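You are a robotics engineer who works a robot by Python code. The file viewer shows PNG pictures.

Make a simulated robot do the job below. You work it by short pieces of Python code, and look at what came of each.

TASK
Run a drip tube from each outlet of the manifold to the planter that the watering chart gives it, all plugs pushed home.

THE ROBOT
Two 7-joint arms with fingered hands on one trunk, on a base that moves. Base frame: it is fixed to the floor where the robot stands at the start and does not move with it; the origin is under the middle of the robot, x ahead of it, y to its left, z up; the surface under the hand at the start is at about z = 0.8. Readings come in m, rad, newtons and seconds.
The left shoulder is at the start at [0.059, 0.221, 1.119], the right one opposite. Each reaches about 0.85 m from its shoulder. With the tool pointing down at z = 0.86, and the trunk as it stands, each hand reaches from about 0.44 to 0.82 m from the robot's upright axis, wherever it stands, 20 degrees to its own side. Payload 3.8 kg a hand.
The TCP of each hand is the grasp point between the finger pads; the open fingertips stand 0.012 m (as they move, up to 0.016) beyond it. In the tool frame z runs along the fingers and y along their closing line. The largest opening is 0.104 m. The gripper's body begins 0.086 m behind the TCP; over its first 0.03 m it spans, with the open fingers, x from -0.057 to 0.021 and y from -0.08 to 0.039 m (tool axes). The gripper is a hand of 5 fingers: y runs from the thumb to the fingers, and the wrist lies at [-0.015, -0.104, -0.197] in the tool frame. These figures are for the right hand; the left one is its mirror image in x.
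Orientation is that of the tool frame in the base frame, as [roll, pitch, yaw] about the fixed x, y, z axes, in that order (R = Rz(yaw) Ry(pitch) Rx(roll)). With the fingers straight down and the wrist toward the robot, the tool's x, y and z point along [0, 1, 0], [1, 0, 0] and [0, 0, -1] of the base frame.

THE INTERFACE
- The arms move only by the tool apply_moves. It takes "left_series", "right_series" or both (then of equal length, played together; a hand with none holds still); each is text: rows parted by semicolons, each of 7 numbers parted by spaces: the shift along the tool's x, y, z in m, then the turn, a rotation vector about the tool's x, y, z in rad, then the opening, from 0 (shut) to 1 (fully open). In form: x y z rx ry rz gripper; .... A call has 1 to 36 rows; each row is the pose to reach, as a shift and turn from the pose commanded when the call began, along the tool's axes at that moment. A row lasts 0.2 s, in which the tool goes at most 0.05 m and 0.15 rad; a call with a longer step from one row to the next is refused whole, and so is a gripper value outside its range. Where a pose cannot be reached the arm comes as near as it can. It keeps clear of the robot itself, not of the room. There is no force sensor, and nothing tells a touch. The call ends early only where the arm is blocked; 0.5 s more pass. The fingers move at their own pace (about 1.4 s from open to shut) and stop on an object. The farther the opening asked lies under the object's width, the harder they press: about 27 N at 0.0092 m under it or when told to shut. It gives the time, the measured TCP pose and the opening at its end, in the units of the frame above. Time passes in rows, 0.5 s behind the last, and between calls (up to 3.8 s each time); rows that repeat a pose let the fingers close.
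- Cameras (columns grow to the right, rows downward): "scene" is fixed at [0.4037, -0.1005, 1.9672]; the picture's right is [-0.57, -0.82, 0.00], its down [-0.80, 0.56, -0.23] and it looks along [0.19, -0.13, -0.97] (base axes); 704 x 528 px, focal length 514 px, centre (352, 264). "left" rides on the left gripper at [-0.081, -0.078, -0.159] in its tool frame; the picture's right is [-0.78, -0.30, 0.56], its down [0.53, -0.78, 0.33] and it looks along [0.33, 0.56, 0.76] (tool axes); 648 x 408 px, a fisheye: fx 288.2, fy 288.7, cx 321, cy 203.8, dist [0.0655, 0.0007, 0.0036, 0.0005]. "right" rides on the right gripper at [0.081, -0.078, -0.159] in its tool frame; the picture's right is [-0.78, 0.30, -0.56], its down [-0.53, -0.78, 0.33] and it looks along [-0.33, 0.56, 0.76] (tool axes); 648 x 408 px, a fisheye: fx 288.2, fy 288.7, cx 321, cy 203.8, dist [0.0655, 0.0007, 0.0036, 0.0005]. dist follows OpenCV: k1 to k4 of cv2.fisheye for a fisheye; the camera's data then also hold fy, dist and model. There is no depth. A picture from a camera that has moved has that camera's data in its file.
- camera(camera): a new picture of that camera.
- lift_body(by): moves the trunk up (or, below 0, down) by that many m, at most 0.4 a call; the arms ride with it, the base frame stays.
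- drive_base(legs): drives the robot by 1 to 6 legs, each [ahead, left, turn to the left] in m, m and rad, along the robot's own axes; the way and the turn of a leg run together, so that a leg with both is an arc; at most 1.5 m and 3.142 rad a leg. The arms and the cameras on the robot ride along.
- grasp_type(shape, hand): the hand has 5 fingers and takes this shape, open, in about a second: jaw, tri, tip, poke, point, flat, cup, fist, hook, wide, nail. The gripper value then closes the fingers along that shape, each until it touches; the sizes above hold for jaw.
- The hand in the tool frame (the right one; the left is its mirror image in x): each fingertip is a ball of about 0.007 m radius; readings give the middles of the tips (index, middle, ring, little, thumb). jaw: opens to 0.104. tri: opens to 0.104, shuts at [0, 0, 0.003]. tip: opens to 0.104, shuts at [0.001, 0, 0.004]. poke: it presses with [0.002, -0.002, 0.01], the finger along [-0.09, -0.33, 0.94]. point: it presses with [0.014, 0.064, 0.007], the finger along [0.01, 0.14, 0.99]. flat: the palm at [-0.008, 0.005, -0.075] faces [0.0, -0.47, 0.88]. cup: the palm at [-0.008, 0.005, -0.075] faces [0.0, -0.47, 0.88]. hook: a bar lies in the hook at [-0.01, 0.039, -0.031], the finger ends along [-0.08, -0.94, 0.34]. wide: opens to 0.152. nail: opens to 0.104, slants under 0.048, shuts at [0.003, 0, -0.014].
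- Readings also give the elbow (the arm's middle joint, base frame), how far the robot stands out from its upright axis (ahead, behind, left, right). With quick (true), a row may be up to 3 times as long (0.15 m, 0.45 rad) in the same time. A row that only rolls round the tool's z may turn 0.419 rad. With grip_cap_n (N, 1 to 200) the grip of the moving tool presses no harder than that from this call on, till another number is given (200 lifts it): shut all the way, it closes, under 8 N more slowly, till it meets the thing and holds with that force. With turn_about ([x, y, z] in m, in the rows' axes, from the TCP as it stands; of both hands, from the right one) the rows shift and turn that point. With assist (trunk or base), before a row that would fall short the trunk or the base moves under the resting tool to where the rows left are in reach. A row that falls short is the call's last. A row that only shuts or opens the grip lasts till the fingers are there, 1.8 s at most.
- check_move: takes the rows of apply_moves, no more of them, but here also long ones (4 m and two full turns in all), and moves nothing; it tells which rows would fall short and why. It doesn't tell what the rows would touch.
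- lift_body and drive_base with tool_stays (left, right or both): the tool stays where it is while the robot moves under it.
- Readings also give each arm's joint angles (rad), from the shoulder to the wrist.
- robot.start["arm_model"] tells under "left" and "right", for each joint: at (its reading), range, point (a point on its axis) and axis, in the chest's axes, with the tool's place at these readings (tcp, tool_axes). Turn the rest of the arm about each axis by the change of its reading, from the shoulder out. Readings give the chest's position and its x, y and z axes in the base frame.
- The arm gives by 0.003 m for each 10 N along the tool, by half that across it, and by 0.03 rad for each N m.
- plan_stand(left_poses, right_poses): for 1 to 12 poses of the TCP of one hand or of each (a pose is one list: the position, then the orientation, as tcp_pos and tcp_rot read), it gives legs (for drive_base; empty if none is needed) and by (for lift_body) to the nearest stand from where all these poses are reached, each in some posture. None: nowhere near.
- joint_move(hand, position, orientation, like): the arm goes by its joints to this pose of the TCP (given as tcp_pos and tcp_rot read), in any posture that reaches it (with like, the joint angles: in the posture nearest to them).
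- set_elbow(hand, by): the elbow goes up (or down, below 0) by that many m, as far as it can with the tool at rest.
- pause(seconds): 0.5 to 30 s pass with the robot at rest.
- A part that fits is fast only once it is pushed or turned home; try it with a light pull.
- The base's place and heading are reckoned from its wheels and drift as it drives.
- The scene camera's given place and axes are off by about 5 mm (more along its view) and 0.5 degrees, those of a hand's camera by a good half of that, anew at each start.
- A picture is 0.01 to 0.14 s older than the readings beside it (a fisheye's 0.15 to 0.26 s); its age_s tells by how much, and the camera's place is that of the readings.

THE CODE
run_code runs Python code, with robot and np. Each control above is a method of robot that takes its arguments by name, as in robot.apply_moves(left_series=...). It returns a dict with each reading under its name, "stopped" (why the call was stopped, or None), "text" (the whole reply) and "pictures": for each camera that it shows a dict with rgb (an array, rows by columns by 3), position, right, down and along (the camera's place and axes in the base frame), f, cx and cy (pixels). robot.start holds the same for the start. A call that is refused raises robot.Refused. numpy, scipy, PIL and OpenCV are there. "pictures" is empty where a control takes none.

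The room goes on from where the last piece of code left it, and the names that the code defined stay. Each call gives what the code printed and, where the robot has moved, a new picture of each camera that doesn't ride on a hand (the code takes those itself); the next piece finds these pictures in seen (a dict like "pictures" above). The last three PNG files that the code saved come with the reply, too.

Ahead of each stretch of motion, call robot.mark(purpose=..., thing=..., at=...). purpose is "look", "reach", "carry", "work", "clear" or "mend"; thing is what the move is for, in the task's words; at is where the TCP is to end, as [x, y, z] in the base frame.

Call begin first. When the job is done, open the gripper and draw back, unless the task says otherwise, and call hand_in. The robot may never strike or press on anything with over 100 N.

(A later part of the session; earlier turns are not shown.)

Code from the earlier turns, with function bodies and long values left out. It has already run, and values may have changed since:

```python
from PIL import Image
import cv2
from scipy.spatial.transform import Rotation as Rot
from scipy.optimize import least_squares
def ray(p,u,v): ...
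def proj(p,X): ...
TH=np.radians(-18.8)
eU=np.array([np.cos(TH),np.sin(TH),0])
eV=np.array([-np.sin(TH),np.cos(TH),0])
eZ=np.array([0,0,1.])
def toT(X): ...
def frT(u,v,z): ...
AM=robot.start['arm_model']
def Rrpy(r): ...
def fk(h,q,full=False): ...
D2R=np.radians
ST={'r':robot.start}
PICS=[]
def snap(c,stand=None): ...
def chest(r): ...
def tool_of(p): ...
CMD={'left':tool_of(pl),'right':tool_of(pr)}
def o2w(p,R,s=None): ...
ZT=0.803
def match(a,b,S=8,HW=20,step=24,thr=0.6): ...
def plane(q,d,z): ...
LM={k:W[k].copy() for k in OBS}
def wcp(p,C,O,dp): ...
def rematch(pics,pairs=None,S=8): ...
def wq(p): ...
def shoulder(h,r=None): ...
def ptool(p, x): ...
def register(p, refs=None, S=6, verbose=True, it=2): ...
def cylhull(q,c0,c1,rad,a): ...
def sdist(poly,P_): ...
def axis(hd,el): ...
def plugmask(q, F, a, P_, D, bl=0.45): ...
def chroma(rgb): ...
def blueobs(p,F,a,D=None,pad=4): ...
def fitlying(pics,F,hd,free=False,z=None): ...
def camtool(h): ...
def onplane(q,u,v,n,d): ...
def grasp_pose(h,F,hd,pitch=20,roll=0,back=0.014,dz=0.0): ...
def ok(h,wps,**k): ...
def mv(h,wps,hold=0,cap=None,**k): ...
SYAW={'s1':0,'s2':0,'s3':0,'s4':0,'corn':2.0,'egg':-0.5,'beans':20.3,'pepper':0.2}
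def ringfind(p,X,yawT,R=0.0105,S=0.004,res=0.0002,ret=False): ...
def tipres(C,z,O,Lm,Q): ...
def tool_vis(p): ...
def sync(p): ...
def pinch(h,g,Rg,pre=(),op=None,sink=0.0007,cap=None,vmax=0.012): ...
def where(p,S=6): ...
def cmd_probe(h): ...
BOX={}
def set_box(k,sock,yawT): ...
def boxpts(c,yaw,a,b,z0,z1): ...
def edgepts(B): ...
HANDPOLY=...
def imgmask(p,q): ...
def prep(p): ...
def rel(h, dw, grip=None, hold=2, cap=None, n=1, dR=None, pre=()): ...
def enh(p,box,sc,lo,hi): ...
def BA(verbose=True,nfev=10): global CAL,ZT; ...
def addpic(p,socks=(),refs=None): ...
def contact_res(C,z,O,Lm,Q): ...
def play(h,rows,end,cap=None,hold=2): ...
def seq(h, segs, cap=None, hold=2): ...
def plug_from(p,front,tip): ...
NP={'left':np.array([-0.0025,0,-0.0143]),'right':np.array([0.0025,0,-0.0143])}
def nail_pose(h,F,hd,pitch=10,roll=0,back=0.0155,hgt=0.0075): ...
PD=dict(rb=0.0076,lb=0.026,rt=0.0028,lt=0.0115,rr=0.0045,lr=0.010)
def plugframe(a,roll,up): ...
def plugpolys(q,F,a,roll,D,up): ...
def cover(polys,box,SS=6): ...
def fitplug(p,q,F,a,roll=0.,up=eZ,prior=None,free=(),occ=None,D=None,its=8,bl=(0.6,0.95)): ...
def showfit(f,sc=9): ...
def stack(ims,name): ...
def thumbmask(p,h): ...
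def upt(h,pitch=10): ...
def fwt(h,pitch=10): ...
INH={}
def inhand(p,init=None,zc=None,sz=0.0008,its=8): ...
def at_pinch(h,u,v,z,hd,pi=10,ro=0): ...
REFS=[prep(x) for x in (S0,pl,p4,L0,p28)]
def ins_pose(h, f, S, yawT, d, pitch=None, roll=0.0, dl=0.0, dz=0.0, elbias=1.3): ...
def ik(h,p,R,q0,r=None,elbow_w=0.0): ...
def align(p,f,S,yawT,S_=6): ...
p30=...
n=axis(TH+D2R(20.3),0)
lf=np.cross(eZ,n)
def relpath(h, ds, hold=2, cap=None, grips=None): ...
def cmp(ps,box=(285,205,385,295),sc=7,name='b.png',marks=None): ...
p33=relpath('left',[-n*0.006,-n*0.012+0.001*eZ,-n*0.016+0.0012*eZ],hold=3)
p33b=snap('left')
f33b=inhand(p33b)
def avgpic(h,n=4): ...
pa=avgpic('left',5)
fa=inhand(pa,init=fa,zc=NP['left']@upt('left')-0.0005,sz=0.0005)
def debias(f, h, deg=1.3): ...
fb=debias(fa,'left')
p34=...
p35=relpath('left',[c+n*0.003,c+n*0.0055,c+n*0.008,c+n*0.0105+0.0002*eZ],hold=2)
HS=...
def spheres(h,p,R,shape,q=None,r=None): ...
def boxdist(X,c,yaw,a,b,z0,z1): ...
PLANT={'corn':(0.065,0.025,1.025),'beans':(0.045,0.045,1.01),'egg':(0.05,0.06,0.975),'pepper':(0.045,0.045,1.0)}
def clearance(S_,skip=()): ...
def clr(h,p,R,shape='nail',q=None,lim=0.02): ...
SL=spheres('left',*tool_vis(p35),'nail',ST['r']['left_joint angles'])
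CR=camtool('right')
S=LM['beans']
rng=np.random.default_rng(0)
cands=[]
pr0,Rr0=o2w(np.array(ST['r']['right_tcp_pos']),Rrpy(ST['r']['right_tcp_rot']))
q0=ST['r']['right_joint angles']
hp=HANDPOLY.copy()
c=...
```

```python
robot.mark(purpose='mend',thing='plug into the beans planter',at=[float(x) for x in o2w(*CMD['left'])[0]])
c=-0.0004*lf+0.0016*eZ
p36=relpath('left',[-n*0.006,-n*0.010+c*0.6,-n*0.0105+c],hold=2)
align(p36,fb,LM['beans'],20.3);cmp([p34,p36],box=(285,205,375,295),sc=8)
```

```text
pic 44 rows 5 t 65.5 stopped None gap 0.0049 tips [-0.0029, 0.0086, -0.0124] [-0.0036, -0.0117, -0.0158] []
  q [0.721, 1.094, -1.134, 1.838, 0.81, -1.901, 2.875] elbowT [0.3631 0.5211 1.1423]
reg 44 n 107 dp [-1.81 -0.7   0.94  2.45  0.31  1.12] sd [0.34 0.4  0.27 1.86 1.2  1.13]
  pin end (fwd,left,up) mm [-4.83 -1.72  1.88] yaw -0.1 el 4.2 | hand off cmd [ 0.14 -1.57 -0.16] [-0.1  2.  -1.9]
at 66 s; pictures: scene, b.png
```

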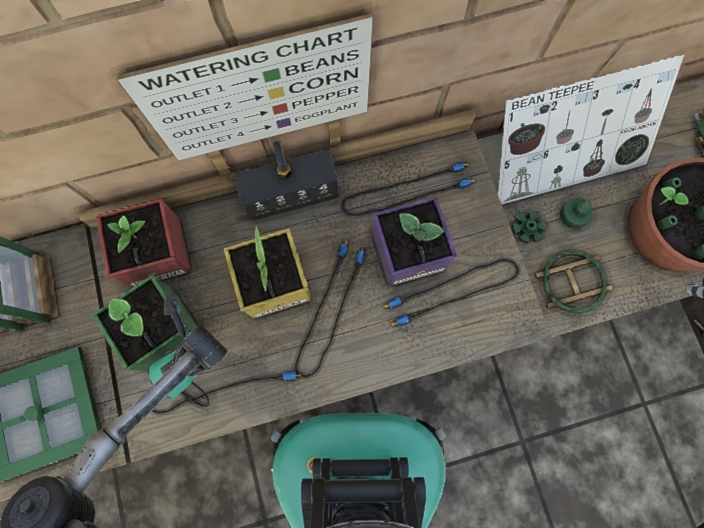

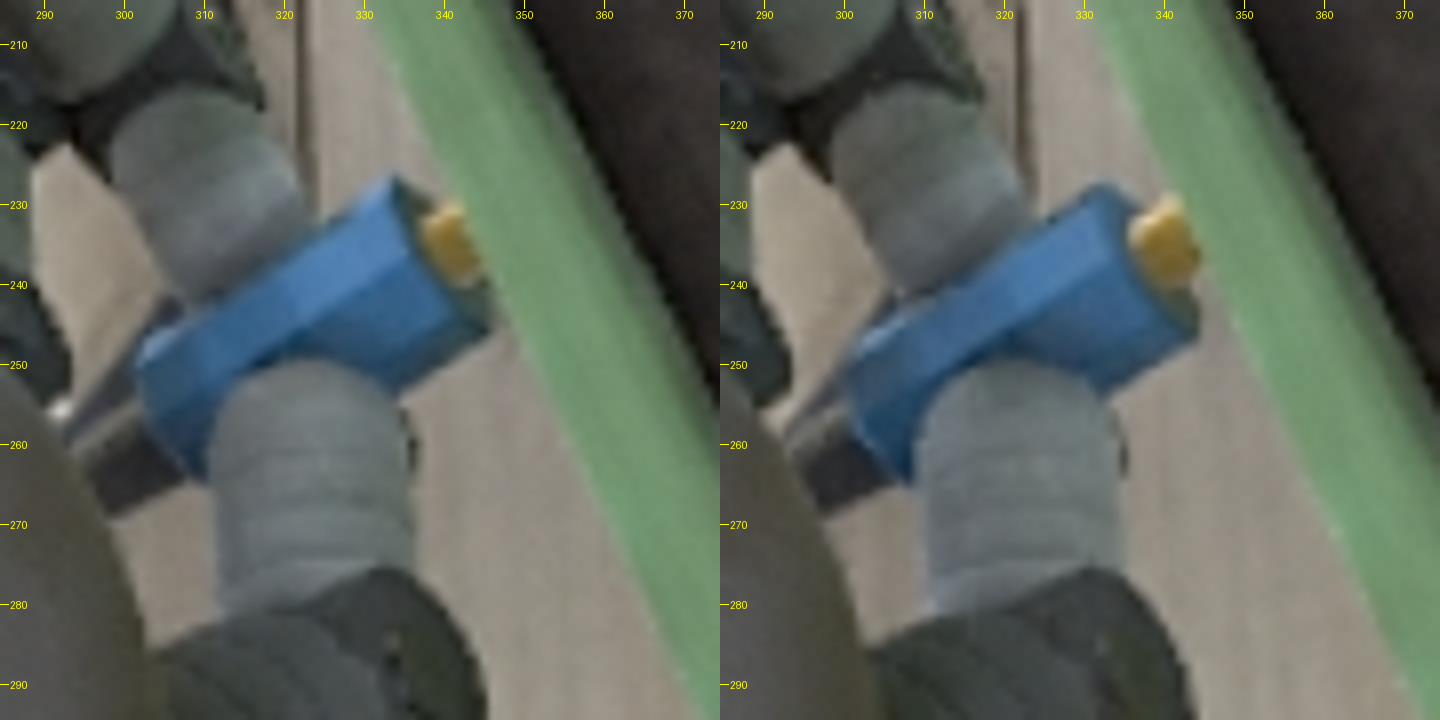

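```python
robot.mark(purpose='work',thing='plug into the beans planter',at=[float(x) for x in o2w(*CMD['left'])[0]+n*0.017])
p37=relpath('left',[n*0.003,n*0.0055,n*0.008,n*0.0105+0.0002*eZ],hold=2)
align(p37,fb,LM['beans'],20.3);cmp([p36,p37],box=(285,205,375,295),sc=8)
```

```text
pic 45 rows 6 t 66.8 stopped None gap 0.005 tips [-0.004, 0.0085, -0.0125] [-0.0013, -0.011, -0.0156] []
  q [0.728, 1.086, -1.133, 1.81, 0.806, -1.895, 2.852] elbowT [0.3634 0.5181 1.1398]
reg 45 n 110 dp [-2.28 -0.39  0.62  1.12 -2.87  2.06] sd [0.33 0.4  0.27 1.86 1.19 1.13]
  pin end (fwd,left,up) mm [ 1.49 -1.07  1.46] yaw -0.2 el 4.1 | hand off cmd [-4.08 -0.89 -0.72] [ 0.7  4.2 -2.4]
at 67 s; pictures: scene, b.png
```

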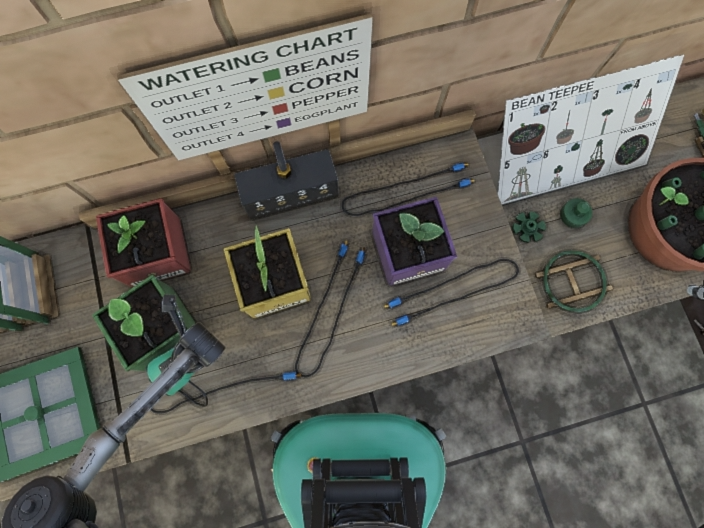

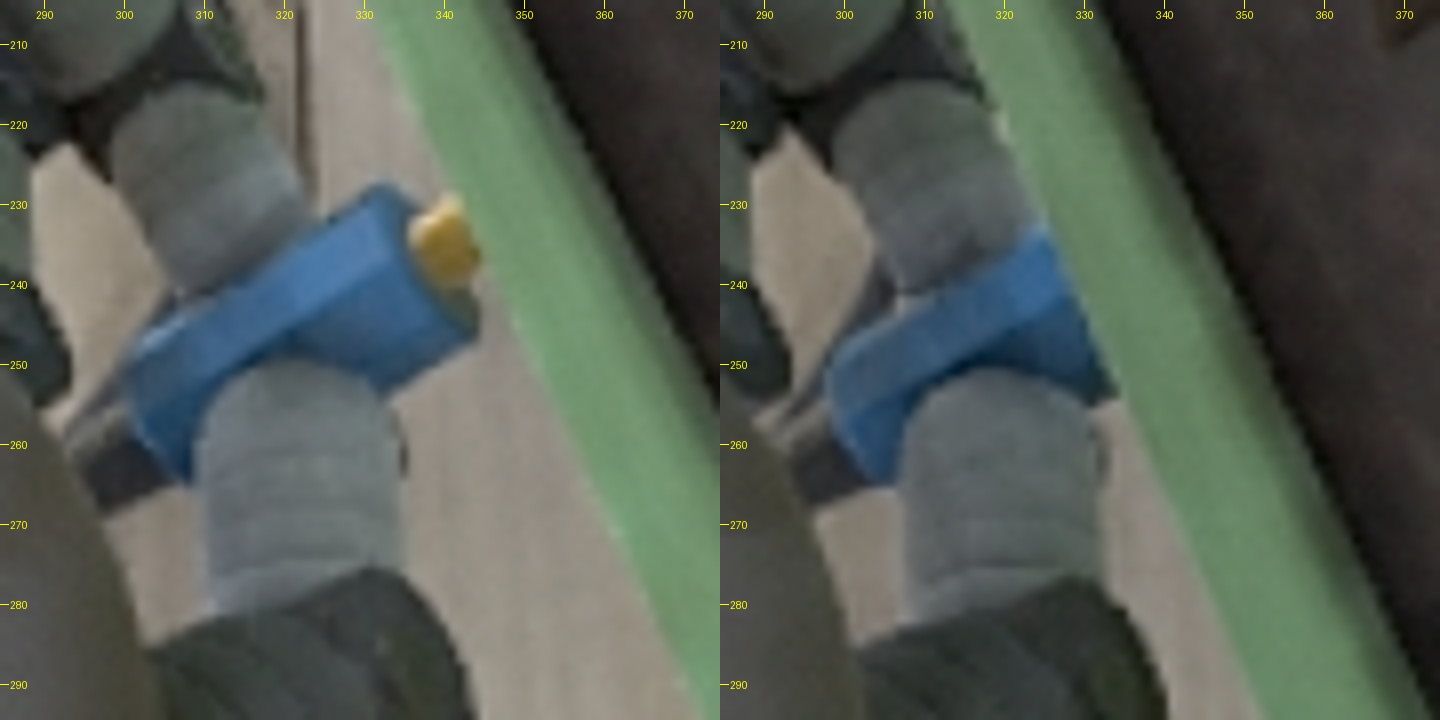

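```python
p38=relpath('left',[n*0.0015-0.0004*eZ+0.0002*lf,n*0.003-0.0008*eZ+0.0004*lf],hold=2)
align(p38,fb,LM['beans'],20.3);cmp([p37,p38],box=(285,205,375,295),sc=8)
def planter_shift(pa,pb,k,z=None):
    # shift of a planter's soil between two registered hand pictures
    c,y=BOX[k];nn=axis(y,0);ll=np.cross(eZ,nn);t=np.arange(-0.055,0.055,0.0004);z=z or ZT+0.1165
    G=np.r_[c[:2],z]+t[:,None,None]*nn+t[None,:,None]*ll;o=[]
    for p_ in (pa,pb):
        uv=proj(wq(p_),G).astype(np.float32);g=cv2.remap(p_['rgb'].astype(np.float32).mean(2),uv[...,0],uv[...,1],cv2.INTER_CUBIC);o.append(cv2.GaussianBlur(g,(0,0),1.5)-cv2.GaussianBlur(g,(0,0),8))
    m=40;cc=cv2.matchTemplate(o[1],o[0][m:-m,m:-m],cv2.TM_CCOEFF_NORMED);j,i=np.unravel_index(cc.argmax(),cc.shape)
    return round((j-m)*0.4,1),round((i-m)*0.4,1),round(float(cc.max()),2)
print(planter_shift(p34,p38,'beans'),planter_shift(p34,p37,'beans'))
```

```text
pic 46 rows 4 t 67.7 stopped None gap 0.0053 tips [-0.004, 0.0085, -0.0125] [-0.0017, -0.0119, -0.0161] []
  q [0.73, 1.082, -1.133, 1.799, 0.803, -1.892, 2.845] elbowT [0.3661 0.5163 1.1435]
reg 46 n 108 dp [-2.18 -0.32 -0.42 -0.32 -2.9   0.86] sd [0.34 0.4  0.28 1.88 1.22 1.15]
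  pin end (fwd,left,up) mm [ 3.5  -1.03  1.04] yaw -0.2 el 4.2 | hand off cmd [-5.03 -1.25 -0.38] [ 0.3  2.8 -2.7]
(np.float64(-0.8), np.float64(0.0), 0.82) (np.float64(-0.8), np.float64(0.0), 0.83)
at 68 s; pictures: scene, b.png
```

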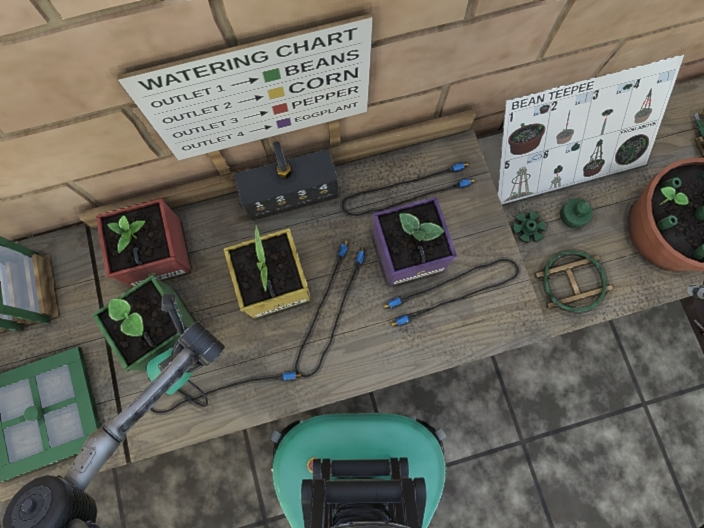

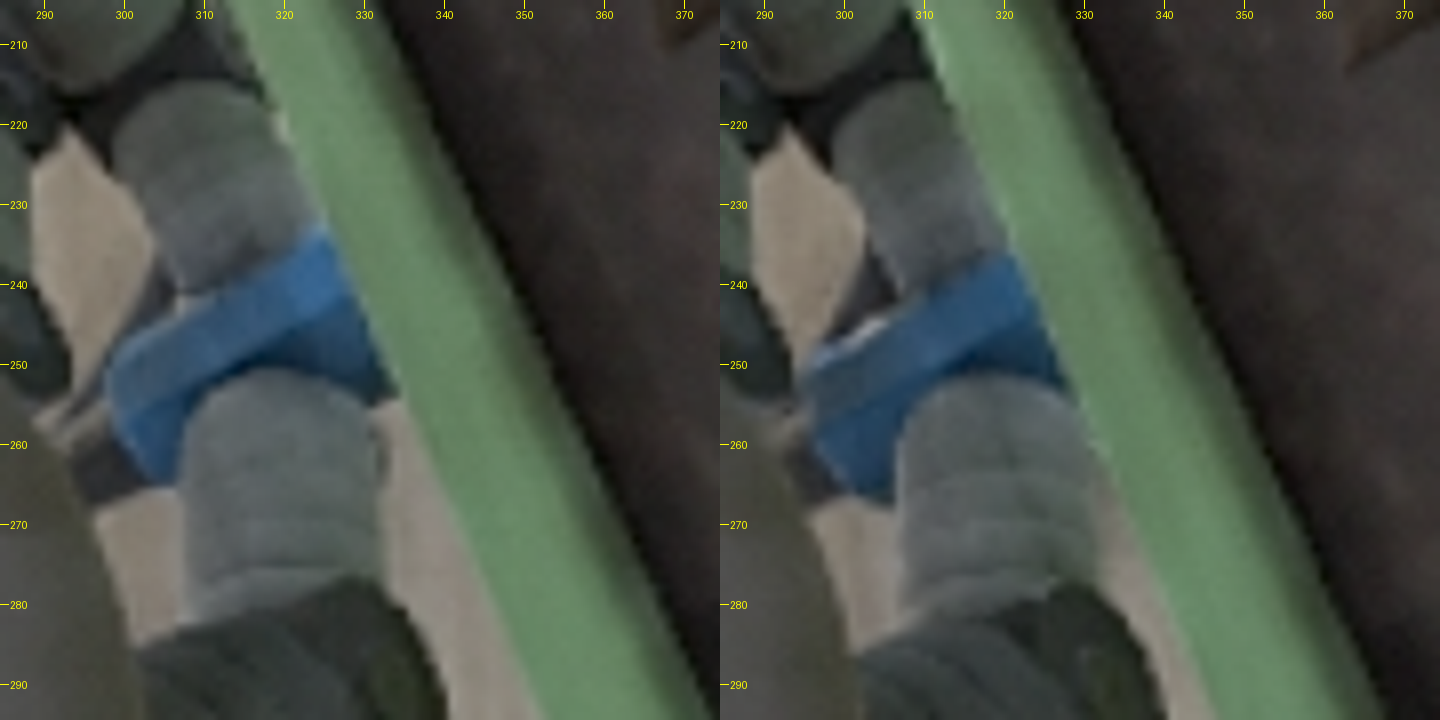

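```python
import inspect
s_=robot.camera(camera='scene')['pictures']['scene'];l_=robot.camera(camera='left')['pictures']['left']
Image.fromarray(s_['rgb']).resize((1408,1056),Image.LANCZOS).save('/tmp/s.png')
Image.fromarray(l_['rgb']).resize((1296,816),Image.LANCZOS).save('/tmp/l.png')
print(ST['r']['text'] if 'text' in ST['r'] else ST['r'].keys())
```

```text
t: 67.7
left_tcp_pos: [0.669, 0.1828, 0.8512]
left_tcp_rot: [3.141, 0.12, 3.11]
left_finger_gap: 0.0053
left_shape: nail
left_fingertips: [[-0.004, 0.0085, -0.0125], [0.0093, -0.0021, -0.059], [0.0257, -0.0039, -0.0658], [0.0371, -0.0062, -0.0708], [-0.0017, -0.0119, -0.0161]]
left_joint angles: [0.73, 1.082, -1.133, 1.799, 0.803, -1.892, 2.845]
left_elbow: [0.513, 0.3708, 1.1435]
right_tcp_pos: [0.2023, -0.5356, 1.2659]
right_tcp_rot: [-3.141, -0.001, 0.984]
right_finger_gap: 0.1035
right_shape: jaw
right_fingertips: [[0.0062, 0.0572, 0.0024], [-0.0114, 0.0594, 0.0038], [-0.0278, 0.0599, -0.0006], [-0.0427, 0.0582, -0.0191], [-0.0002, -0.059, 0.002]]
right_joint angles: [0.527, 1.246, 0.417, 1.883, 1.328, -1.897, 0.178]
right_elbow: [-0.0666, -0.4068, 1.1975]
left joints allow a turn about the tool's z of: [2.443, -0.349]
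trunk travel left (down, up): [-0.33, 0.126]
robot x, y, heading: [0.1426, 0.0566, -0.581]
stands out: [0.455, 0.36, 0.54, 0.568]
chest position: [0.1264, 0.0679, 1.2585]
chest axes: [[0.8318, -0.5535, -0.0423], [0.554, 0.8325, 0.0007], [0.0348, -0.024, 0.9991]]
at 68 s; pictures: s.png, l.png
```

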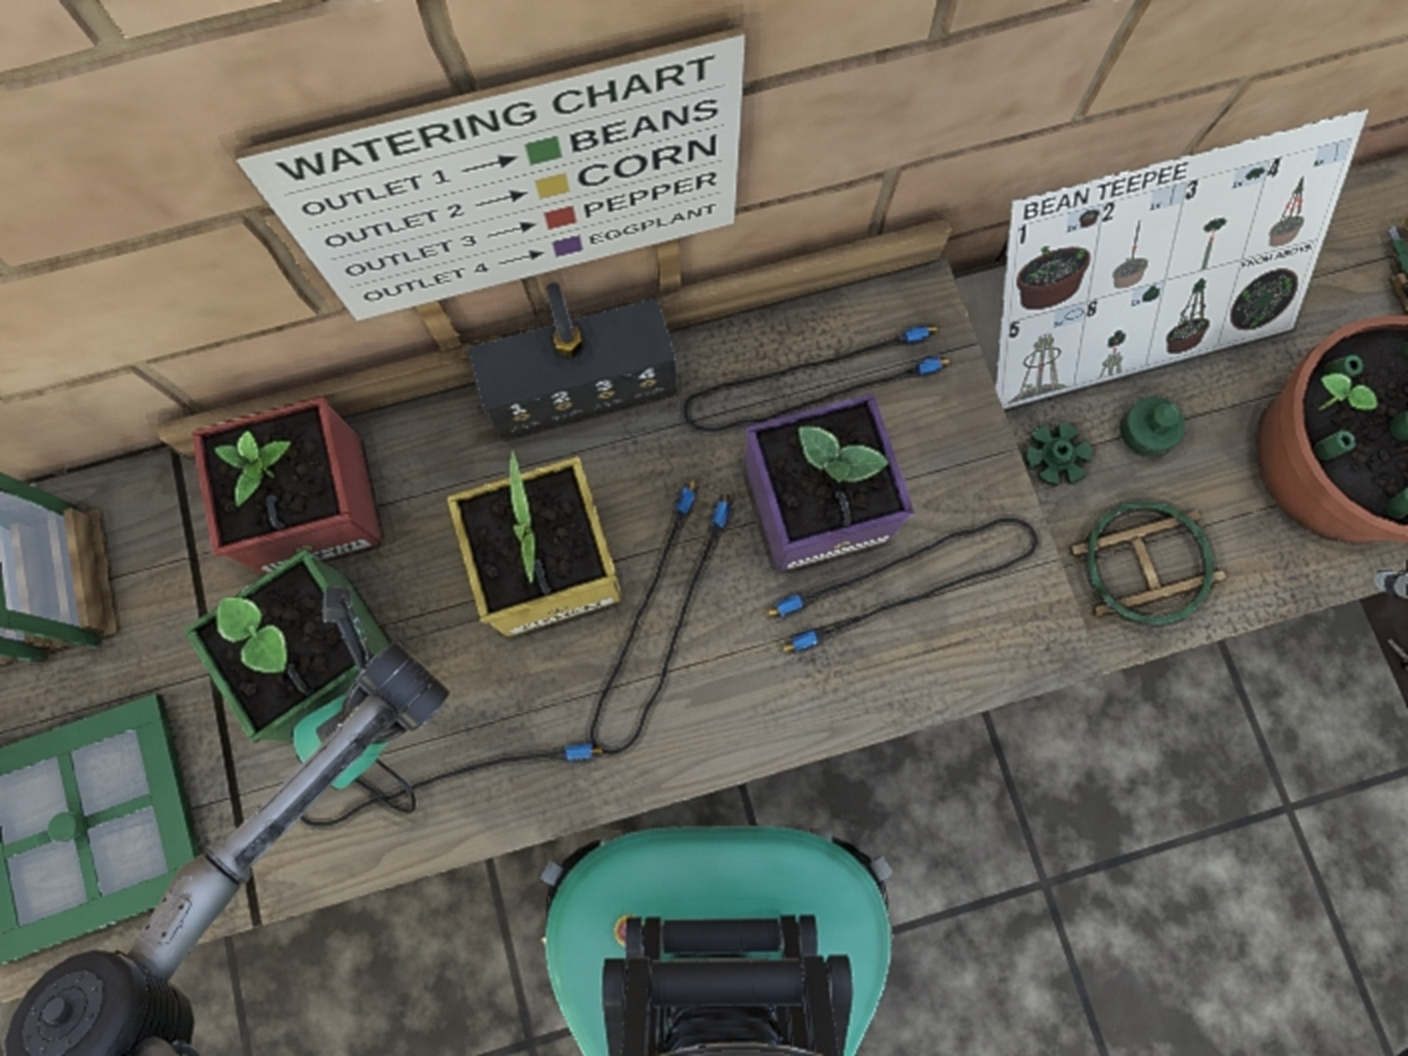

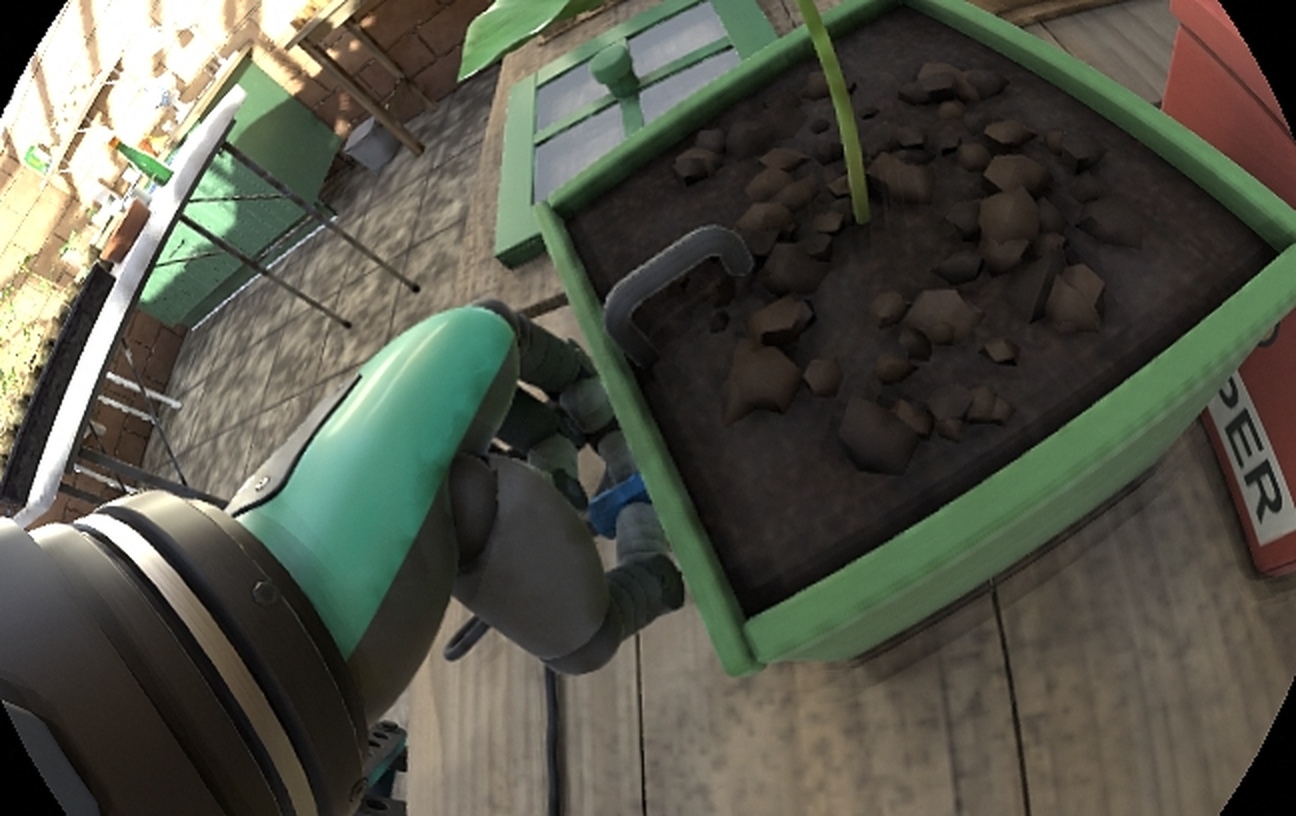

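```python
print(len(cands))
for c in cands[:12]: print([np.round(x,3) if not isinstance(x,str) else x for x in c[:8]], toT(c[8]))
print(BOX)
```

```text
181
[np.float64(0.486), np.float64(0.327), np.float64(17.394), np.float64(18.768), np.float64(104.846), array([171.677, 153.619]), np.float64(0.021), np.float64(0.061)] [0.4972 0.2185 0.9021]
[np.float64(0.49), np.float64(0.335), np.float64(18.974), np.float64(21.993), np.float64(93.574), array([135.158,  37.362]), np.float64(0.02), np.float64(0.128)] [0.4541 0.1619 0.9024]
[np.float64(0.491), np.float64(0.336), np.float64(11.158), np.float64(19.025), np.float64(100.16), array([154.541, 121.735]), np.float64(0.023), np.float64(0.078)] [0.5048 0.1846 0.9038]
[np.float64(0.496), np.float64(0.342), np.float64(15.525), np.float64(18.133), np.float64(101.054), array([82.573, 65.861]), np.float64(0.023), np.float64(0.119)] [0.4578 0.1441 0.9134]
[np.float64(0.498), np.float64(0.344), np.float64(18.588), np.float64(22.165), np.float64(91.757), array([ 67.503, 136.771]), np.float64(0.028), np.float64(0.108)] [0.4613 0.1563 0.9016]
[np.float64(0.499), np.float64(0.344), np.float64(13.14), np.float64(18.728), np.float64(101.127), array([ 77.083, 271.165]), np.float64(0.022), np.float64(0.076)] [0.4945 0.1648 0.8917]
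[np.float64(0.5), np.float64(0.344), np.float64(11.74), np.float64(22.237), np.float64(93.644), array([123.818, 203.055]), np.float64(0.022), np.float64(0.067)] [0.5166 0.1799 0.8962]
[np.float64(0.5), np.float64(0.349), np.float64(17.57), np.float64(20.297), np.float64(93.879), array([ 74.317, 147.059]), np.float64(0.024), np.float64(0.107)] [0.4683 0.1547 0.8973]
[np.float64(0.502), np.float64(0.333), np.float64(17.233), np.float64(19.849), np.float64(111.75), array([118.986, 312.966]), np.float64(0.021), np.float64(0.056)] [0.4915 0.1997 0.8934]
[np.float64(0.503), np.float64(0.341), np.float64(16.4), np.float64(22.073), np.float64(98.87), array([79.499, 71.942]), np.float64(0.022), np.float64(0.106)] [0.4542 0.1517 0.9288]
[np.float64(0.504), np.float64(0.329), np.float64(18.702), np.float64(20.155), np.float64(116.466), array([194.862,  67.751]), np.float64(0.022), np.float64(0.057)] [0.4707 0.2171 0.9554]
[np.float64(0.504), np.float64(0.342), np.float64(18.069), np.float64(24.584), np.float64(92.886), array([250.486, 132.17 ]), np.float64(0.022), np.float64(0.068)] [0.5197 0.2162 0.9071]
{'corn': (array([ 0.7018, -0.088 ,  0.8031]), np.float64(-0.2932153143350474)), 'egg': (array([ 0.5842, -0.3873,  0.8031]), np.float64(-0.3368485456349056)), 'beans': (array([0.7538, 0.1798, 0.8031]), np.float64(0.026179938779914924)), 'pepper': (array([0.9195, 0.1008, 0.801 ]), np.float64(-0.3246312408709453))}
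at 68 s; pictures: none, as the robot has not moved
```

```python
robot.mark(purpose='mend',thing='plug of the drip tube for the beans planter',at=[float(x) for x in CMD['left'][0]-n*0.026])
p39=relpath('left',[-n*0.007,-n*0.016,-n*0.023,-n*0.026],hold=3,cap=25)
register(p39)
init=dict(fb);init['F']=fb['F']-fb['a']*0.0045
f39=inhand(p39,init)
cmp([p33b,p38,p39],(280,205,370,295),5)
```

```text
pic 47 rows 7 t 69.5 stopped None gap 0.0048 tips [-0.0035, 0.008, -0.0144] [-0.0043, -0.0112, -0.0162] []
  q [0.695, 1.105, -1.129, 1.883, 0.812, -1.913, 2.909] elbowT [0.3578 0.521  1.1416]
reg 47 n 118 dp [-0.92 -0.5  -0.14  0.68 -0.39  1.01] sd [0.31 0.36 0.23 1.65 1.11 1.03]
  inhand 47: pinch->axis(l,u) [-2.9  1.6] back 13.9 yaw 6.3 el 5.0 roll -6 tip(f,l,u) [25.  -0.2  3.8] cost 0.324
at 70 s; pictures: scene, b.png
```

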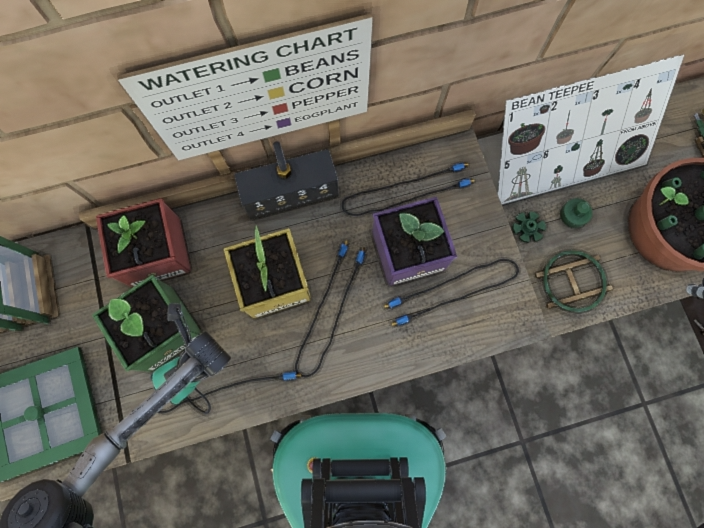

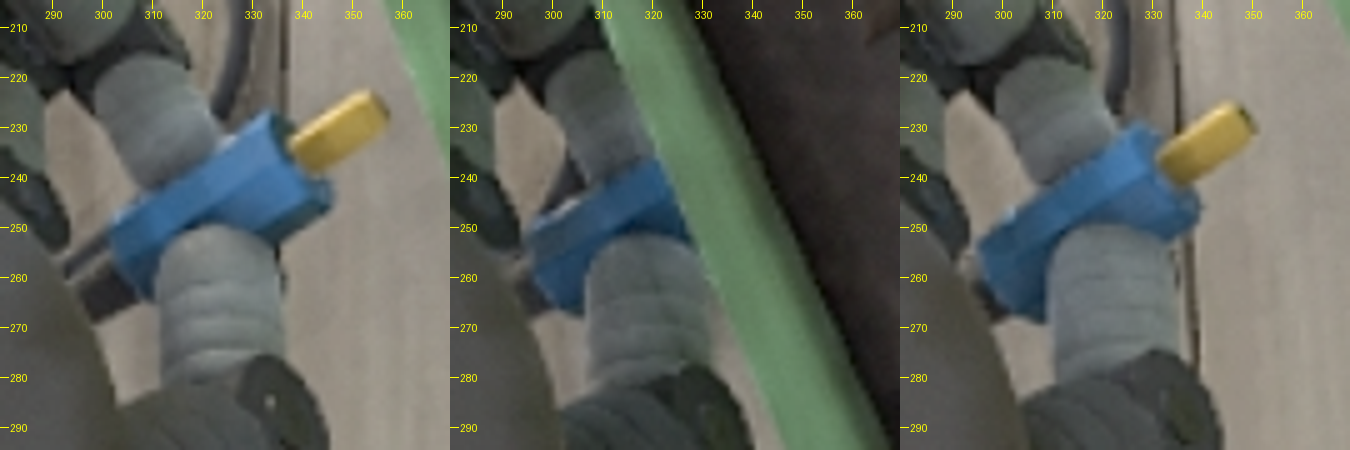

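```python
pr_=snap('right');CMD['right']=tool_of(pr_)
print('right now T',toT(o2w(*CMD['right'])[0]),np.round(toT(o2w(*CMD['right'])[1].T),2))
Sb=LM['beans'];cL=wq(p39)['position'];dL=(Sb-cL);dL-=n*(dL@n);dL/=np.linalg.norm(dL)
tpL,tRL=tool_vis(p39);SLs=spheres('left',tpL,tRL,'nail',q=np.array(ST['r']['left_joint angles']))
SL2=SLs.copy();SL2[:,:3]+=n*0.022
cR_,Rc_=o2w(*chest(ST['r']));ctR=camtool('right');qR0=np.array(ST['r']['right_joint angles']);rg=np.array(AM['right']['range'])
print(HS.keys(),rg, HANDPOLY)
def evalq(q,verbose=False):
    P_,R_=fk('right',q);p=cR_+Rc_@P_;R=Rc_@R_
    C=p+R@ctR['position'];tgt=Sb-n*0.008;d=tgt-C;dist=np.linalg.norm(d);d/=dist
    uv=proj(ctR,R.T@(tgt-p))
    sig=dist/288/np.linalg.norm(np.cross(d,dL))*1000
    S_=spheres('right',p,R,'jaw',q);cl=min(v.min() for v in clearance(S_).values())
    cl2=(np.linalg.norm(S_[:,None,:3]-SLs[None,:,:3],axis=2)-S_[:,None,3]-SLs[None,:,3]).min()
    L=C+d*np.linspace(0.01,dist-0.004,60)[:,None]
    occL=(np.linalg.norm(L[:,None]-SL2[None,:,:3],axis=2)-SL2[None,:,3]).min()
    occR=(np.linalg.norm(L[8:,None]-S_[None,:-7,:3],axis=2)-S_[None,:-7,3]).min()
    o=clearance(np.c_[L,np.zeros(len(L))],skip=('beans','beans_plant'));occE=min(v.min() for v in o.values())
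    face=np.degrees(np.arcsin(d@n));rot=Rot.from_matrix(o2w(*CMD['right'])[1].T@R).magnitude()
    return dict(p=p,R=R,sig=sig,uv=uv,cl=cl,cl2=cl2,occL=occL,occR=occR,occE=occE,face=face,rot=rot,dist=dist,el=np.degrees(np.arcsin(-d[2])))
def cost(q):
    e=evalq(q);h=lambda x:max(x,0)
    uv=e['uv']
    return np.r_[e['sig']*3,e['rot']*0.6,h(0.03-e['cl'])*300,h(0.05-e['cl2'])*300,h(0.003-e['occL'])*600,h(0.012-e['occR'])*300,h(0.008-e['occE'])*400,h(18-e['face'])*0.3,
      h(abs(uv[0]-321)-230)*0.05,h(abs(uv[1]-204)-150)*0.05,h(np.hypot(uv[0]-321,uv[1]-204)-240)*0.05,h(0.45-q[3])*10,(q-qR0)*0.08]
outs=[];rng=np.random.default_rng(1)
for k in range(14):
    if k<6: c=cands[k*3];q0,_=ik('right',c[8],c[9],qR0)
    else:
        R=Rot.from_rotvec(rng.normal(size=3)*0.3).as_matrix()@np.stack([-eU,eV,-eZ],1);q0,_=ik('right',frT(0.5,0.2,0.87),R,qR0+rng.normal(size=7)*0.2)
    s=least_squares(cost,np.clip(q0,rg[:,0]+0.11,rg[:,1]-0.11),bounds=(rg[:,0]+0.1,rg[:,1]-0.1),max_nfev=60,diff_step=1e-4)
    outs.append((s.cost,s.x))
outs.sort(key=lambda x:x[0])
for c_,q in outs[:8]:
    e=evalq(q);print(round(c_,2),np.round(q,2),toT(e['p']),{k:np.round(v,3) for k,v in e.items() if k not in'pR'},'z',np.round(toT(e['R'][:,2]),2),'y',np.round(toT(e['R'][:,1]),2))
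```

```text
right now T [ 0.3628 -0.4474  1.2675] [[ 0.26  0.97 -0.  ]
 [ 0.97 -0.26 -0.  ]
 [-0.    0.   -1.  ]]
dict_keys(['open', 'nail', 'body']) [[-1.1519  2.9671]
 [-0.4014  2.5656]
 [-2.5656  2.5656]
 [ 0.0349  2.5133]
 [-2.8623  2.8623]
 [-2.0071  2.0071]
 [-3.002   3.002 ]] [[  0 250]
 [ 60 238]
 [110 245]
 [185 170]
 [235 143]
 [262 150]
 [300 172]
 [325 190]
 [340 230]
 [356 270]
 [372 330]
 [368 352]
 [335 352]
 [290 330]
 [250 325]
 [215 330]
 [190 370]
 [185 408]
 [  0 408]]
Traceback (most recent call last):
  File "code65", line 31, in <module>
    s=least_squares(cost,np.clip(q0,rg[:,0]+0.11,rg[:,1]-0.11),bounds=(rg[:,0]+0.1,rg[:,1]-0.1),max_nfev=60,diff_step=1e-4)
  File "code65", line 22, in cost
    e=evalq(q);h=lambda x:max(x,0)
  File "code65", line 13, in evalq
    S_=spheres('right',p,R,'jaw',q);cl=min(v.min() for v in clearance(S_).values())
  File "code56", line 6, in spheres
    S_=np.vstack([HS[shape],HS['body']]).copy()
                  ~~^^^^^^^
KeyError: 'jaw'
at 70 s; pictures: none, as the robot has not moved
```

```python
HS['jaw']=HS['open']
print({k:np.round(v,3).tolist() for k,v in HS.items() if k!='jaw'})
outs=[];rng=np.random.default_rng(1)
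for k in range(14):
    if k<6: c=cands[k*3];q0,_=ik('right',c[8],c[9],qR0)
    else:
        R=Rot.from_rotvec(rng.normal(size=3)*0.3).as_matrix()@np.stack([-eU,eV,-eZ],1);q0,_=ik('right',frT(0.5,0.2,0.87),R,qR0+rng.normal(size=7)*0.2)
    s=least_squares(cost,np.clip(q0,rg[:,0]+0.11,rg[:,1]-0.11),bounds=(rg[:,0]+0.1,rg[:,1]-0.1),max_nfev=60,diff_step=1e-4)
    outs.append((s.cost,s.x))
outs.sort(key=lambda x:x[0])
for c_,q in outs[:8]:
    e=evalq(q);print(round(c_,2),np.round(q,2),toT(e['p']),{k:np.round(v,3).tolist() for k,v in e.items() if k not in('p','R')},'z',np.round(toT(e['R'][:,2]),2),'y',np.round(toT(e['R'][:,1]),2))
```

```text
{'open': [[0.006, 0.059, 0.003, 0.01], [-0.028, 0.06, 0.0, 0.01], [-0.043, 0.057, -0.019, 0.01], [0.0, -0.06, 0.002, 0.01], [0.008, 0.055, -0.035, 0.013], [-0.04, 0.05, -0.045, 0.013], [0.0, -0.05, -0.04, 0.018]], 'nail': [[0.003, 0.02, -0.014, 0.009], [0.003, 0.036, -0.024, 0.01], [0.005, 0.048, -0.038, 0.011], [0.002, -0.02, -0.014, 0.009], [0.002, -0.046, -0.02, 0.011], [0.002, -0.05, -0.045, 0.018], [-0.009, 0.002, -0.033, 0.009], [-0.009, 0.03, -0.033, 0.01], [-0.027, 0.028, -0.04, 0.01], [-0.044, 0.024, -0.048, 0.011], [-0.03, 0.0, -0.045, 0.012]], 'body': [[0.011, 0.026, -0.072, 0.013], [-0.015, 0.026, -0.075, 0.014], [-0.044, 0.018, -0.078, 0.014], [0.003, -0.01, -0.095, 0.02], [-0.037, -0.01, -0.095, 0.021], [0.0, -0.04, -0.08, 0.022], [-0.015, -0.055, -0.13, 0.04], [-0.015, -0.08, -0.165, 0.042], [-0.015, -0.104, -0.197, 0.055], [0.081, -0.082, -0.168, 0.026], [0.045, -0.08, -0.165, 0.015]]}
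6.51 [ 0.22 -0.25 -1.    1.11  1.41 -0.82 -0.5 ] [0.3558 0.3867 0.8562] {'sig': 1.155, 'uv': [540.021, 118.655], 'cl': 0.029, 'cl2': 0.05, 'occL': 0.003, 'occR': 0.025, 'occE': 0.064, 'face': 65.366, 'rot': 1.571, 'dist': 0.302, 'el': 21.847} z [-0.54  0.7  -0.47] y [0.68 0.69 0.24]
7.08 [ 0.53 -0.02 -1.13  1.52  0.29 -1.01 -0.32] [0.539  0.1931 0.8464] {'sig': 1.215, 'uv': [368.025, 58.81], 'cl': 0.03, 'cl2': 0.05, 'occL': 0.003, 'occR': 0.035, 'occE': 0.064, 'face': 57.891, 'rot': 1.428, 'dist': 0.306, 'el': 18.837} z [ 0.32 -0.13 -0.94] y [0.43 0.9  0.02]
8.44 [ 0.56 -0.07 -1.01  1.4   0.58 -1.09 -0.47] [0.5353 0.1951 0.8453] {'sig': 1.335, 'uv': [367.558, 66.325], 'cl': 0.029, 'cl2': 0.05, 'occL': 0.003, 'occR': 0.035, 'occE': 0.065, 'face': 50.437, 'rot': 1.432, 'dist': 0.311, 'el': 23.799} z [ 0.11 -0.03 -0.99] y [0.39 0.92 0.01]
9.58 [ 0.53 -0.07 -0.96  1.4   0.76 -1.11 -0.72] [0.5164 0.208  0.8496] {'sig': 1.409, 'uv': [390.007, 116.593], 'cl': 0.029, 'cl2': 0.049, 'occL': 0.002, 'occR': 0.016, 'occE': 0.064, 'face': 50.237, 'rot': 1.619, 'dist': 0.331, 'el': 22.517} z [ 0.09  0.07 -0.99] y [0.21 0.97 0.09]
9.82 [ 0.54 -0.16 -0.88  1.28  0.73 -1.24 -0.65] [0.5152 0.2029 0.8444] {'sig': 1.439, 'uv': [395.281, 90.455], 'cl': 0.029, 'cl2': 0.049, 'occL': 0.003, 'occR': 0.029, 'occE': 0.065, 'face': 46.572, 'rot': 1.538, 'dist': 0.32, 'el': 26.113} z [-0.07  0.03 -1.  ] y [0.29 0.96 0.  ]
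10.24 [ 0.38 -0.08 -0.8   1.47  0.71 -1.02 -0.79] [0.5347 0.1993 0.8581] {'sig': 1.421, 'uv': [336.8, 106.173], 'cl': 0.028, 'cl2': 0.049, 'occL': 0.001, 'occR': 0.03, 'occE': 0.064, 'face': 49.609, 'rot': 1.491, 'dist': 0.337, 'el': 20.706} z [ 0.16  0.2  -0.97] y [0.33 0.91 0.24]
10.63 [ 0.6  -0.2  -0.84  1.17  0.81 -1.26 -0.92] [0.5328 0.1997 0.846 ] {'sig': 1.481, 'uv': [403.535, 109.011], 'cl': 0.029, 'cl2': 0.049, 'occL': 0.002, 'occR': 0.02, 'occE': 0.065, 'face': 43.357, 'rot': 1.726, 'dist': 0.325, 'el': 24.528} z [-0.    0.03 -1.  ] y [0.11 0.99 0.03]
13.83 [ 0.27 -0.13 -0.57  1.43  1.05 -1.06 -1.17] [0.5314 0.1944 0.8724] {'sig': 1.525, 'uv': [309.306, 152.299], 'cl': 0.028, 'cl2': 0.049, 'occL': -0.001, 'occR': 0.021, 'occE': 0.064, 'face': 47.111, 'rot': 1.595, 'dist': 0.369, 'el': 16.581} z [ 0.14  0.48 -0.87] y [0.27 0.82 0.5 ]
at 70 s; pictures: none, as the robot has not moved
```

```python
def evalq(q,verbose=False):
    P_,R_=fk('right',q);p=cR_+Rc_@P_;R=Rc_@R_
    C=p+R@ctR['position'];tgt=Sb-n*0.001;d=tgt-C;dist=np.linalg.norm(d);d/=dist
    uv=proj(ctR,R.T@(tgt-p))
    sig=dist/288/np.linalg.norm(np.cross(d,dL))*1000
    S_=spheres('right',p,R,'jaw',q);cl=min(v.min() for v in clearance(S_).values())
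    cl2=(np.linalg.norm(S_[:,None,:3]-SLs[None,:,:3],axis=2)-S_[:,None,3]-SLs[None,:,3]).min()
    L=C+d*np.linspace(0.01,dist-0.004,80)[:,None]
    occL=(np.linalg.norm(L[:,None]-SL2[None,:,:3],axis=2)-SL2[None,:,3]).min()
    occR=(np.linalg.norm(L[12:,None]-S_[None,:-9,:3],axis=2)-S_[None,:-9,3]).min()
    o=clearance(np.c_[L,np.zeros(len(L))],skip=('beans','beans_plant'));occE=min(v.min() for v in o.values())
    face=np.degrees(np.arcsin(d@n));rot=Rot.from_matrix(o2w(*CMD['right'])[1].T@R).magnitude()
    return dict(p=p,R=R,sig=sig,uv=uv,cl=cl,cl2=cl2,occL=occL,occR=occR,occE=occE,face=face,rot=rot,dist=dist,el=np.degrees(np.arcsin(-d[2])))
def cost(q):
    e=evalq(q);h=lambda x:max(x,0)
    uv=e['uv']
    return np.r_[e['sig']*3,e['rot']*0.6,h(0.028-e['cl'])*300,h(0.04-e['cl2'])*300,h(0.001-e['occL'])*300,h(0.012-e['occR'])*300,h(0.008-e['occE'])*400,h(14-e['face'])*0.5,h(e['face']-18)*0.5,
      h(abs(uv[0]-321)-230)*0.05,h(abs(uv[1]-204)-150)*0.05,h(np.hypot(uv[0]-321,uv[1]-204)-240)*0.05,h(0.45-q[3])*10,(q-qR0)*0.08]
outs=[];rng=np.random.default_rng(1)
for k in range(18):
    if k<12: c=cands[k*2];q0,_=ik('right',c[8],c[9],qR0)
    else:
        R=Rot.from_rotvec(rng.normal(size=3)*0.3).as_matrix()@np.stack([-eU,eV,-eZ],1);q0,_=ik('right',frT(0.55,0.1,0.87),R,qR0+rng.normal(size=7)*0.2)
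    s=least_squares(cost,np.clip(q0,rg[:,0]+0.11,rg[:,1]-0.11),bounds=(rg[:,0]+0.1,rg[:,1]-0.1),max_nfev=60,diff_step=1e-4)
    outs.append((s.cost,s.x))
outs.sort(key=lambda x:x[0])
for c_,q in outs[:10]:
    e=evalq(q);print(round(c_,2),np.round(q,2),toT(e['p']),{k:np.round(v,3).tolist() for k,v in e.items() if k not in('p','R')},'z',np.round(toT(e['R'][:,2]),2),'y',np.round(toT(e['R'][:,1]),2))
```

```text
12.35 [ 0.36 -0.2  -0.54  1.33  0.95 -1.75  1.79] [0.4562 0.2043 0.9048] {'sig': 1.556, 'uv': [90.037, 171.558], 'cl': 0.027, 'cl2': 0.062, 'occL': -0.001, 'occR': 0.077, 'occE': 0.029, 'face': 19.938, 'rot': 1.868, 'dist': 0.324, 'el': 18.156} z [-0.31  0.95  0.  ] y [-0.15 -0.04 -0.99]
12.44 [ 0.4  -0.17 -0.52  1.26  1.01 -1.77  1.52] [0.4526 0.1844 0.9011] {'sig': 1.599, 'uv': [89.405, 124.258], 'cl': 0.027, 'cl2': 0.084, 'occL': -0.001, 'occR': 0.081, 'occE': 0.026, 'face': 18.949, 'rot': 1.765, 'dist': 0.329, 'el': 18.539} z [-0.46  0.89  0.04] y [-0.01  0.05 -1.  ]
12.56 [ 0.45 -0.26 -0.58  1.29  0.76 -1.88  2.29] [0.4745 0.1982 0.8954] {'sig': 1.61, 'uv': [99.302, 307.79], 'cl': 0.027, 'cl2': 0.053, 'occL': -0.0, 'occR': 0.068, 'occE': 0.023, 'face': 18.098, 'rot': 1.982, 'dist': 0.332, 'el': 18.316} z [-0.15  0.94 -0.31] y [-0.44 -0.34 -0.83]
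13.18 [ 0.37 -0.26 -0.41  1.2   1.2  -1.69  1.45] [0.4722 0.2141 0.9526] {'sig': 1.645, 'uv': [193.452, 73.499], 'cl': 0.026, 'cl2': 0.042, 'occL': -0.0, 'occR': 0.072, 'occE': 0.021, 'face': 17.39, 'rot': 2.035, 'dist': 0.332, 'el': 19.439} z [-0.36  0.87  0.35] y [-0.03  0.36 -0.93]
13.36 [ 0.52 -0.21 -0.48  1.12  0.96 -1.83  1.47] [0.4767 0.1666 0.9   ] {'sig': 1.681, 'uv': [85.761, 149.293], 'cl': 0.027, 'cl2': 0.08, 'occL': 0.003, 'occR': 0.08, 'occE': 0.008, 'face': 14.107, 'rot': 1.717, 'dist': 0.339, 'el': 18.818} z [-0.5   0.87 -0.01] y [-0.02 -0.02 -1.  ]
13.39 [ 0.53 -0.2  -0.47  0.98  1.16 -1.8   1.05] [0.4594 0.1656 0.9089] {'sig': 1.673, 'uv': [145.968, 45.184], 'cl': 0.026, 'cl2': 0.105, 'occL': 0.001, 'occR': 0.081, 'occE': 0.017, 'face': 16.115, 'rot': 1.754, 'dist': 0.337, 'el': 19.235} z [-0.66  0.74  0.17] y [ 0.12  0.32 -0.94]
13.68 [ 0.37 -0.26 -0.44  1.18  0.96 -1.55  1.41] [0.4984 0.2167 0.9018] {'sig': 1.619, 'uv': [172.527, 156.027], 'cl': 0.023, 'cl2': 0.05, 'occL': 0.001, 'occR': 0.067, 'occE': 0.017, 'face': 16.186, 'rot': 1.827, 'dist': 0.329, 'el': 18.7} z [-0.31  0.95  0.11] y [ 0.12  0.16 -0.98]
14.45 [ 0.59 -0.27 -0.3   0.77  1.15 -1.82  0.79] [0.473  0.1616 0.9159] {'sig': 1.704, 'uv': [205.505, 37.332], 'cl': 0.025, 'cl2': 0.11, 'occL': 0.003, 'occR': 0.075, 'occE': 0.011, 'face': 14.815, 'rot': 1.855, 'dist': 0.352, 'el': 17.464} z [-0.67  0.69  0.28] y [ 0.17  0.51 -0.84]
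15.35 [ 0.44 -0.28 -0.44  1.16  0.85 -1.66  1.69] [0.5092 0.2075 0.8995] {'sig': 1.648, 'uv': [147.746, 205.519], 'cl': 0.023, 'cl2': 0.041, 'occL': 0.004, 'occR': 0.067, 'occE': 0.004, 'face': 13.313, 'rot': 1.851, 'dist': 0.333, 'el': 18.528} z [-0.24  0.97 -0.02] y [-0.07 -0.03 -1.  ]
16.94 [ 0.58 -0.26 -0.57  1.12  0.87 -1.9   2.12] [0.4873 0.1875 0.9014] {'sig': 1.622, 'uv': [87.92, 282.473], 'cl': 0.02, 'cl2': 0.049, 'occL': 0.004, 'occR': 0.071, 'occE': 0.004, 'face': 13.294, 'rot': 1.915, 'dist': 0.331, 'el': 17.965} z [-0.27  0.93 -0.24] y [-0.38 -0.33 -0.86]
at 70 s; pictures: none, as the robot has not moved
```

```python
def desc(f,h='left'):
    up=upt(h);fw=fwt(h);B=np.stack([fw,np.cross(up,fw),up]);s=(NP[h]-f['F'])@f['a'];aa=B@f['a']
    rd=f['p'].get('read',{});t=np.array(rd.get(h+'_fingertips',np.zeros((5,3))))
    mid=B@((t[0]+t[4])/2-NP[h])*1000
    return f"id {f['p']['id']} axis(l,u) {np.round((B@(f['F']+f['a']*s-NP[h]))[1:]*1000,1)} back {-s*1000:.1f} yaw {np.degrees(np.arctan2(aa[1],aa[0])):.1f} el {np.degrees(np.arcsin(aa[2])):.1f} roll {np.degrees(f['roll']):.0f} tip {np.round(B@(f.get('tip',f['F']+f['a']*PD['lt'])-NP[h])*1000,1)} tipsmid {np.round(mid,1)} idx {np.round(B@(t[0]-NP[h])*1000,1)} th {np.round(B@(t[4]-NP[h])*1000,1)} sd {np.round(f['sd']*1000,2)}"
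for nm in ['f25','f25b','f26','f27','f28','f30','f33','f33b','fa','fb','f39']:
    f_=globals()[nm]
    try: print(nm,desc(f_))
    except Exception as e: print(nm,e)
print(NP,PD)
showfit(f39).save('b.png')
# size-only depth
f39b=inhand(p39,f39,sz=0.01);f39c=inhand(p39,f39,zc=NP['left']@upt('left')-0.002,sz=0.0001);f39d=inhand(p39,f39,zc=NP['left']@upt('left')+0.004,sz=0.0001)
```

```text
f25 id 26 axis(l,u) [-2.   1.6] back 17.8 yaw -2.4 el 1.7 roll -1 tip [28.7 -3.2  2.5] tipsmid [ 0.5 -1.6  0.2] idx [ 0.6 11.1 -0.6] th [  0.3 -14.2   1.1] sd [0.09 0.22 0.12 0.21 0.13 0.09]
f25b id 26 axis(l,u) [-2.   1.6] back 17.8 yaw -2.7 el 1.8 roll -1 tip [28.7 -3.3  2.5] tipsmid [ 0.5 -1.6  0.2] idx [ 0.6 11.1 -0.6] th [  0.3 -14.2   1.1] sd [0.12 0.37 0.19 0.22 0.16 0.1 ]
f26 id 27 axis(l,u) [-2.5 -1.3] back 16.6 yaw -1.5 el 6.1 roll -2 tip [27.6 -3.2  1.7] tipsmid [ 0.8 -2.3  0.5] idx [ 1.   8.3 -0.8] th [  0.7 -12.9   1.8] sd [0.22 0.62 0.31 0.25 0.15 0.11]
f27 id 28 axis(l,u) [-2.8 -0.6] back 16.9 yaw -1.9 el 8.3 roll -1 tip [27.7 -3.7  3.5] tipsmid [ 0.5 -2.   0.2] idx [ 1.   8.3 -0.8] th [  0.1 -12.4   1.3] sd [0.23 0.58 0.28 0.23 0.17 0.11]
f28 id 29 axis(l,u) [-2.4 -1.1] back 16.8 yaw -1.7 el 8.0 roll -1 tip [27.7 -3.3  2.8] tipsmid [ 0.5 -2.   0.2] idx [ 1.   8.3 -0.8] th [  0.1 -12.4   1.3] sd [0.13 0.32 0.16 0.19 0.17 0.16]
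f30 id 31 axis(l,u) [-2.5 -0.1] back 18.3 yaw -1.7 el 8.4 roll -5 tip [29.  -3.4  4.2] tipsmid [ 1.6 -2.  -0. ] idx [ 2.5  8.6 -0.6] th [  0.6 -12.5   0.5] sd [0.15 0.4  0.19 0.18 0.13 0.1 ]
f33 id 35 axis(l,u) [-2.8  0.1] back 17.8 yaw 3.9 el 6.7 roll -4 tip [28.8 -0.8  3.4] tipsmid [ 1.3 -1.2 -0.1] idx [ 1.9  9.8 -0.4] th [  0.7 -12.2   0.1] sd [0.12 0.34 0.18 0.18 0.11 0.09]
f33b id 36 axis(l,u) [-2.3 -0.8] back 17.4 yaw 4.3 el 6.0 roll -3 tip [28.6 -0.2  2.1] tipsmid [  0.    0.  -14.5] idx [  0.    0.  -14.5] th [  0.    0.  -14.5] sd [0.1  0.29 0.15 0.2  0.14 0.1 ]
fa id 37 axis(l,u) [-2.6 -0.2] back 17.9 yaw 3.4 el 7.3 roll -3 tip [28.9 -0.9  3.5] tipsmid [  0.    0.  -14.5] idx [  0.    0.  -14.5] th [  0.    0.  -14.5] sd [0.11 0.31 0.16 0.2  0.14 0.1 ]
fb id 37 axis(l,u) [-2.6 -0.2] back 17.9 yaw 3.4 el 7.3 roll -3 tip [28.8 -0.5  2.8] tipsmid [  0.    0.  -14.5] idx [  0.    0.  -14.5] th [  0.    0.  -14.5] sd [0.11 0.31 0.16 0.2  0.14 0.1 ]
f39 id 47 axis(l,u) [-2.9  1.6] back 13.9 yaw 6.3 el 5.0 roll -6 tip [25.  -0.2  3.8] tipsmid [ 1.2 -1.6  1.2] idx [1.  8.  0.3] th [  1.4 -11.2   2.2] sd [0.13 0.4  0.2  0.27 0.15 0.14]
{'left': array([-0.0025,  0.    , -0.0143]), 'right': array([ 0.0025,  0.    , -0.0143])} {'rb': 0.0075, 'lb': 0.0259, 'rt': 0.0028, 'lt': 0.0111, 'rr': 0.0045, 'lr': 0.01}
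  inhand 47: pinch->axis(l,u) [-3.6  2.8] back 14.3 yaw 6.4 el 5.0 roll -6 tip(f,l,u) [25.3 -0.8  5. ] cost 0.327
  inhand 47: pinch->axis(l,u) [-1. -2.] back 12.5 yaw 7.1 el 3.6 roll -6 tip(f,l,u) [23.7  1.9 -0.5] cost 0.334
  inhand 47: pinch->axis(l,u) [-4.1  3.9] back 14.1 yaw 6.9 el 3.0 roll -6 tip(f,l,u) [25.3 -1.   5.3] cost 0.350
at 70 s; pictures: b.png
```

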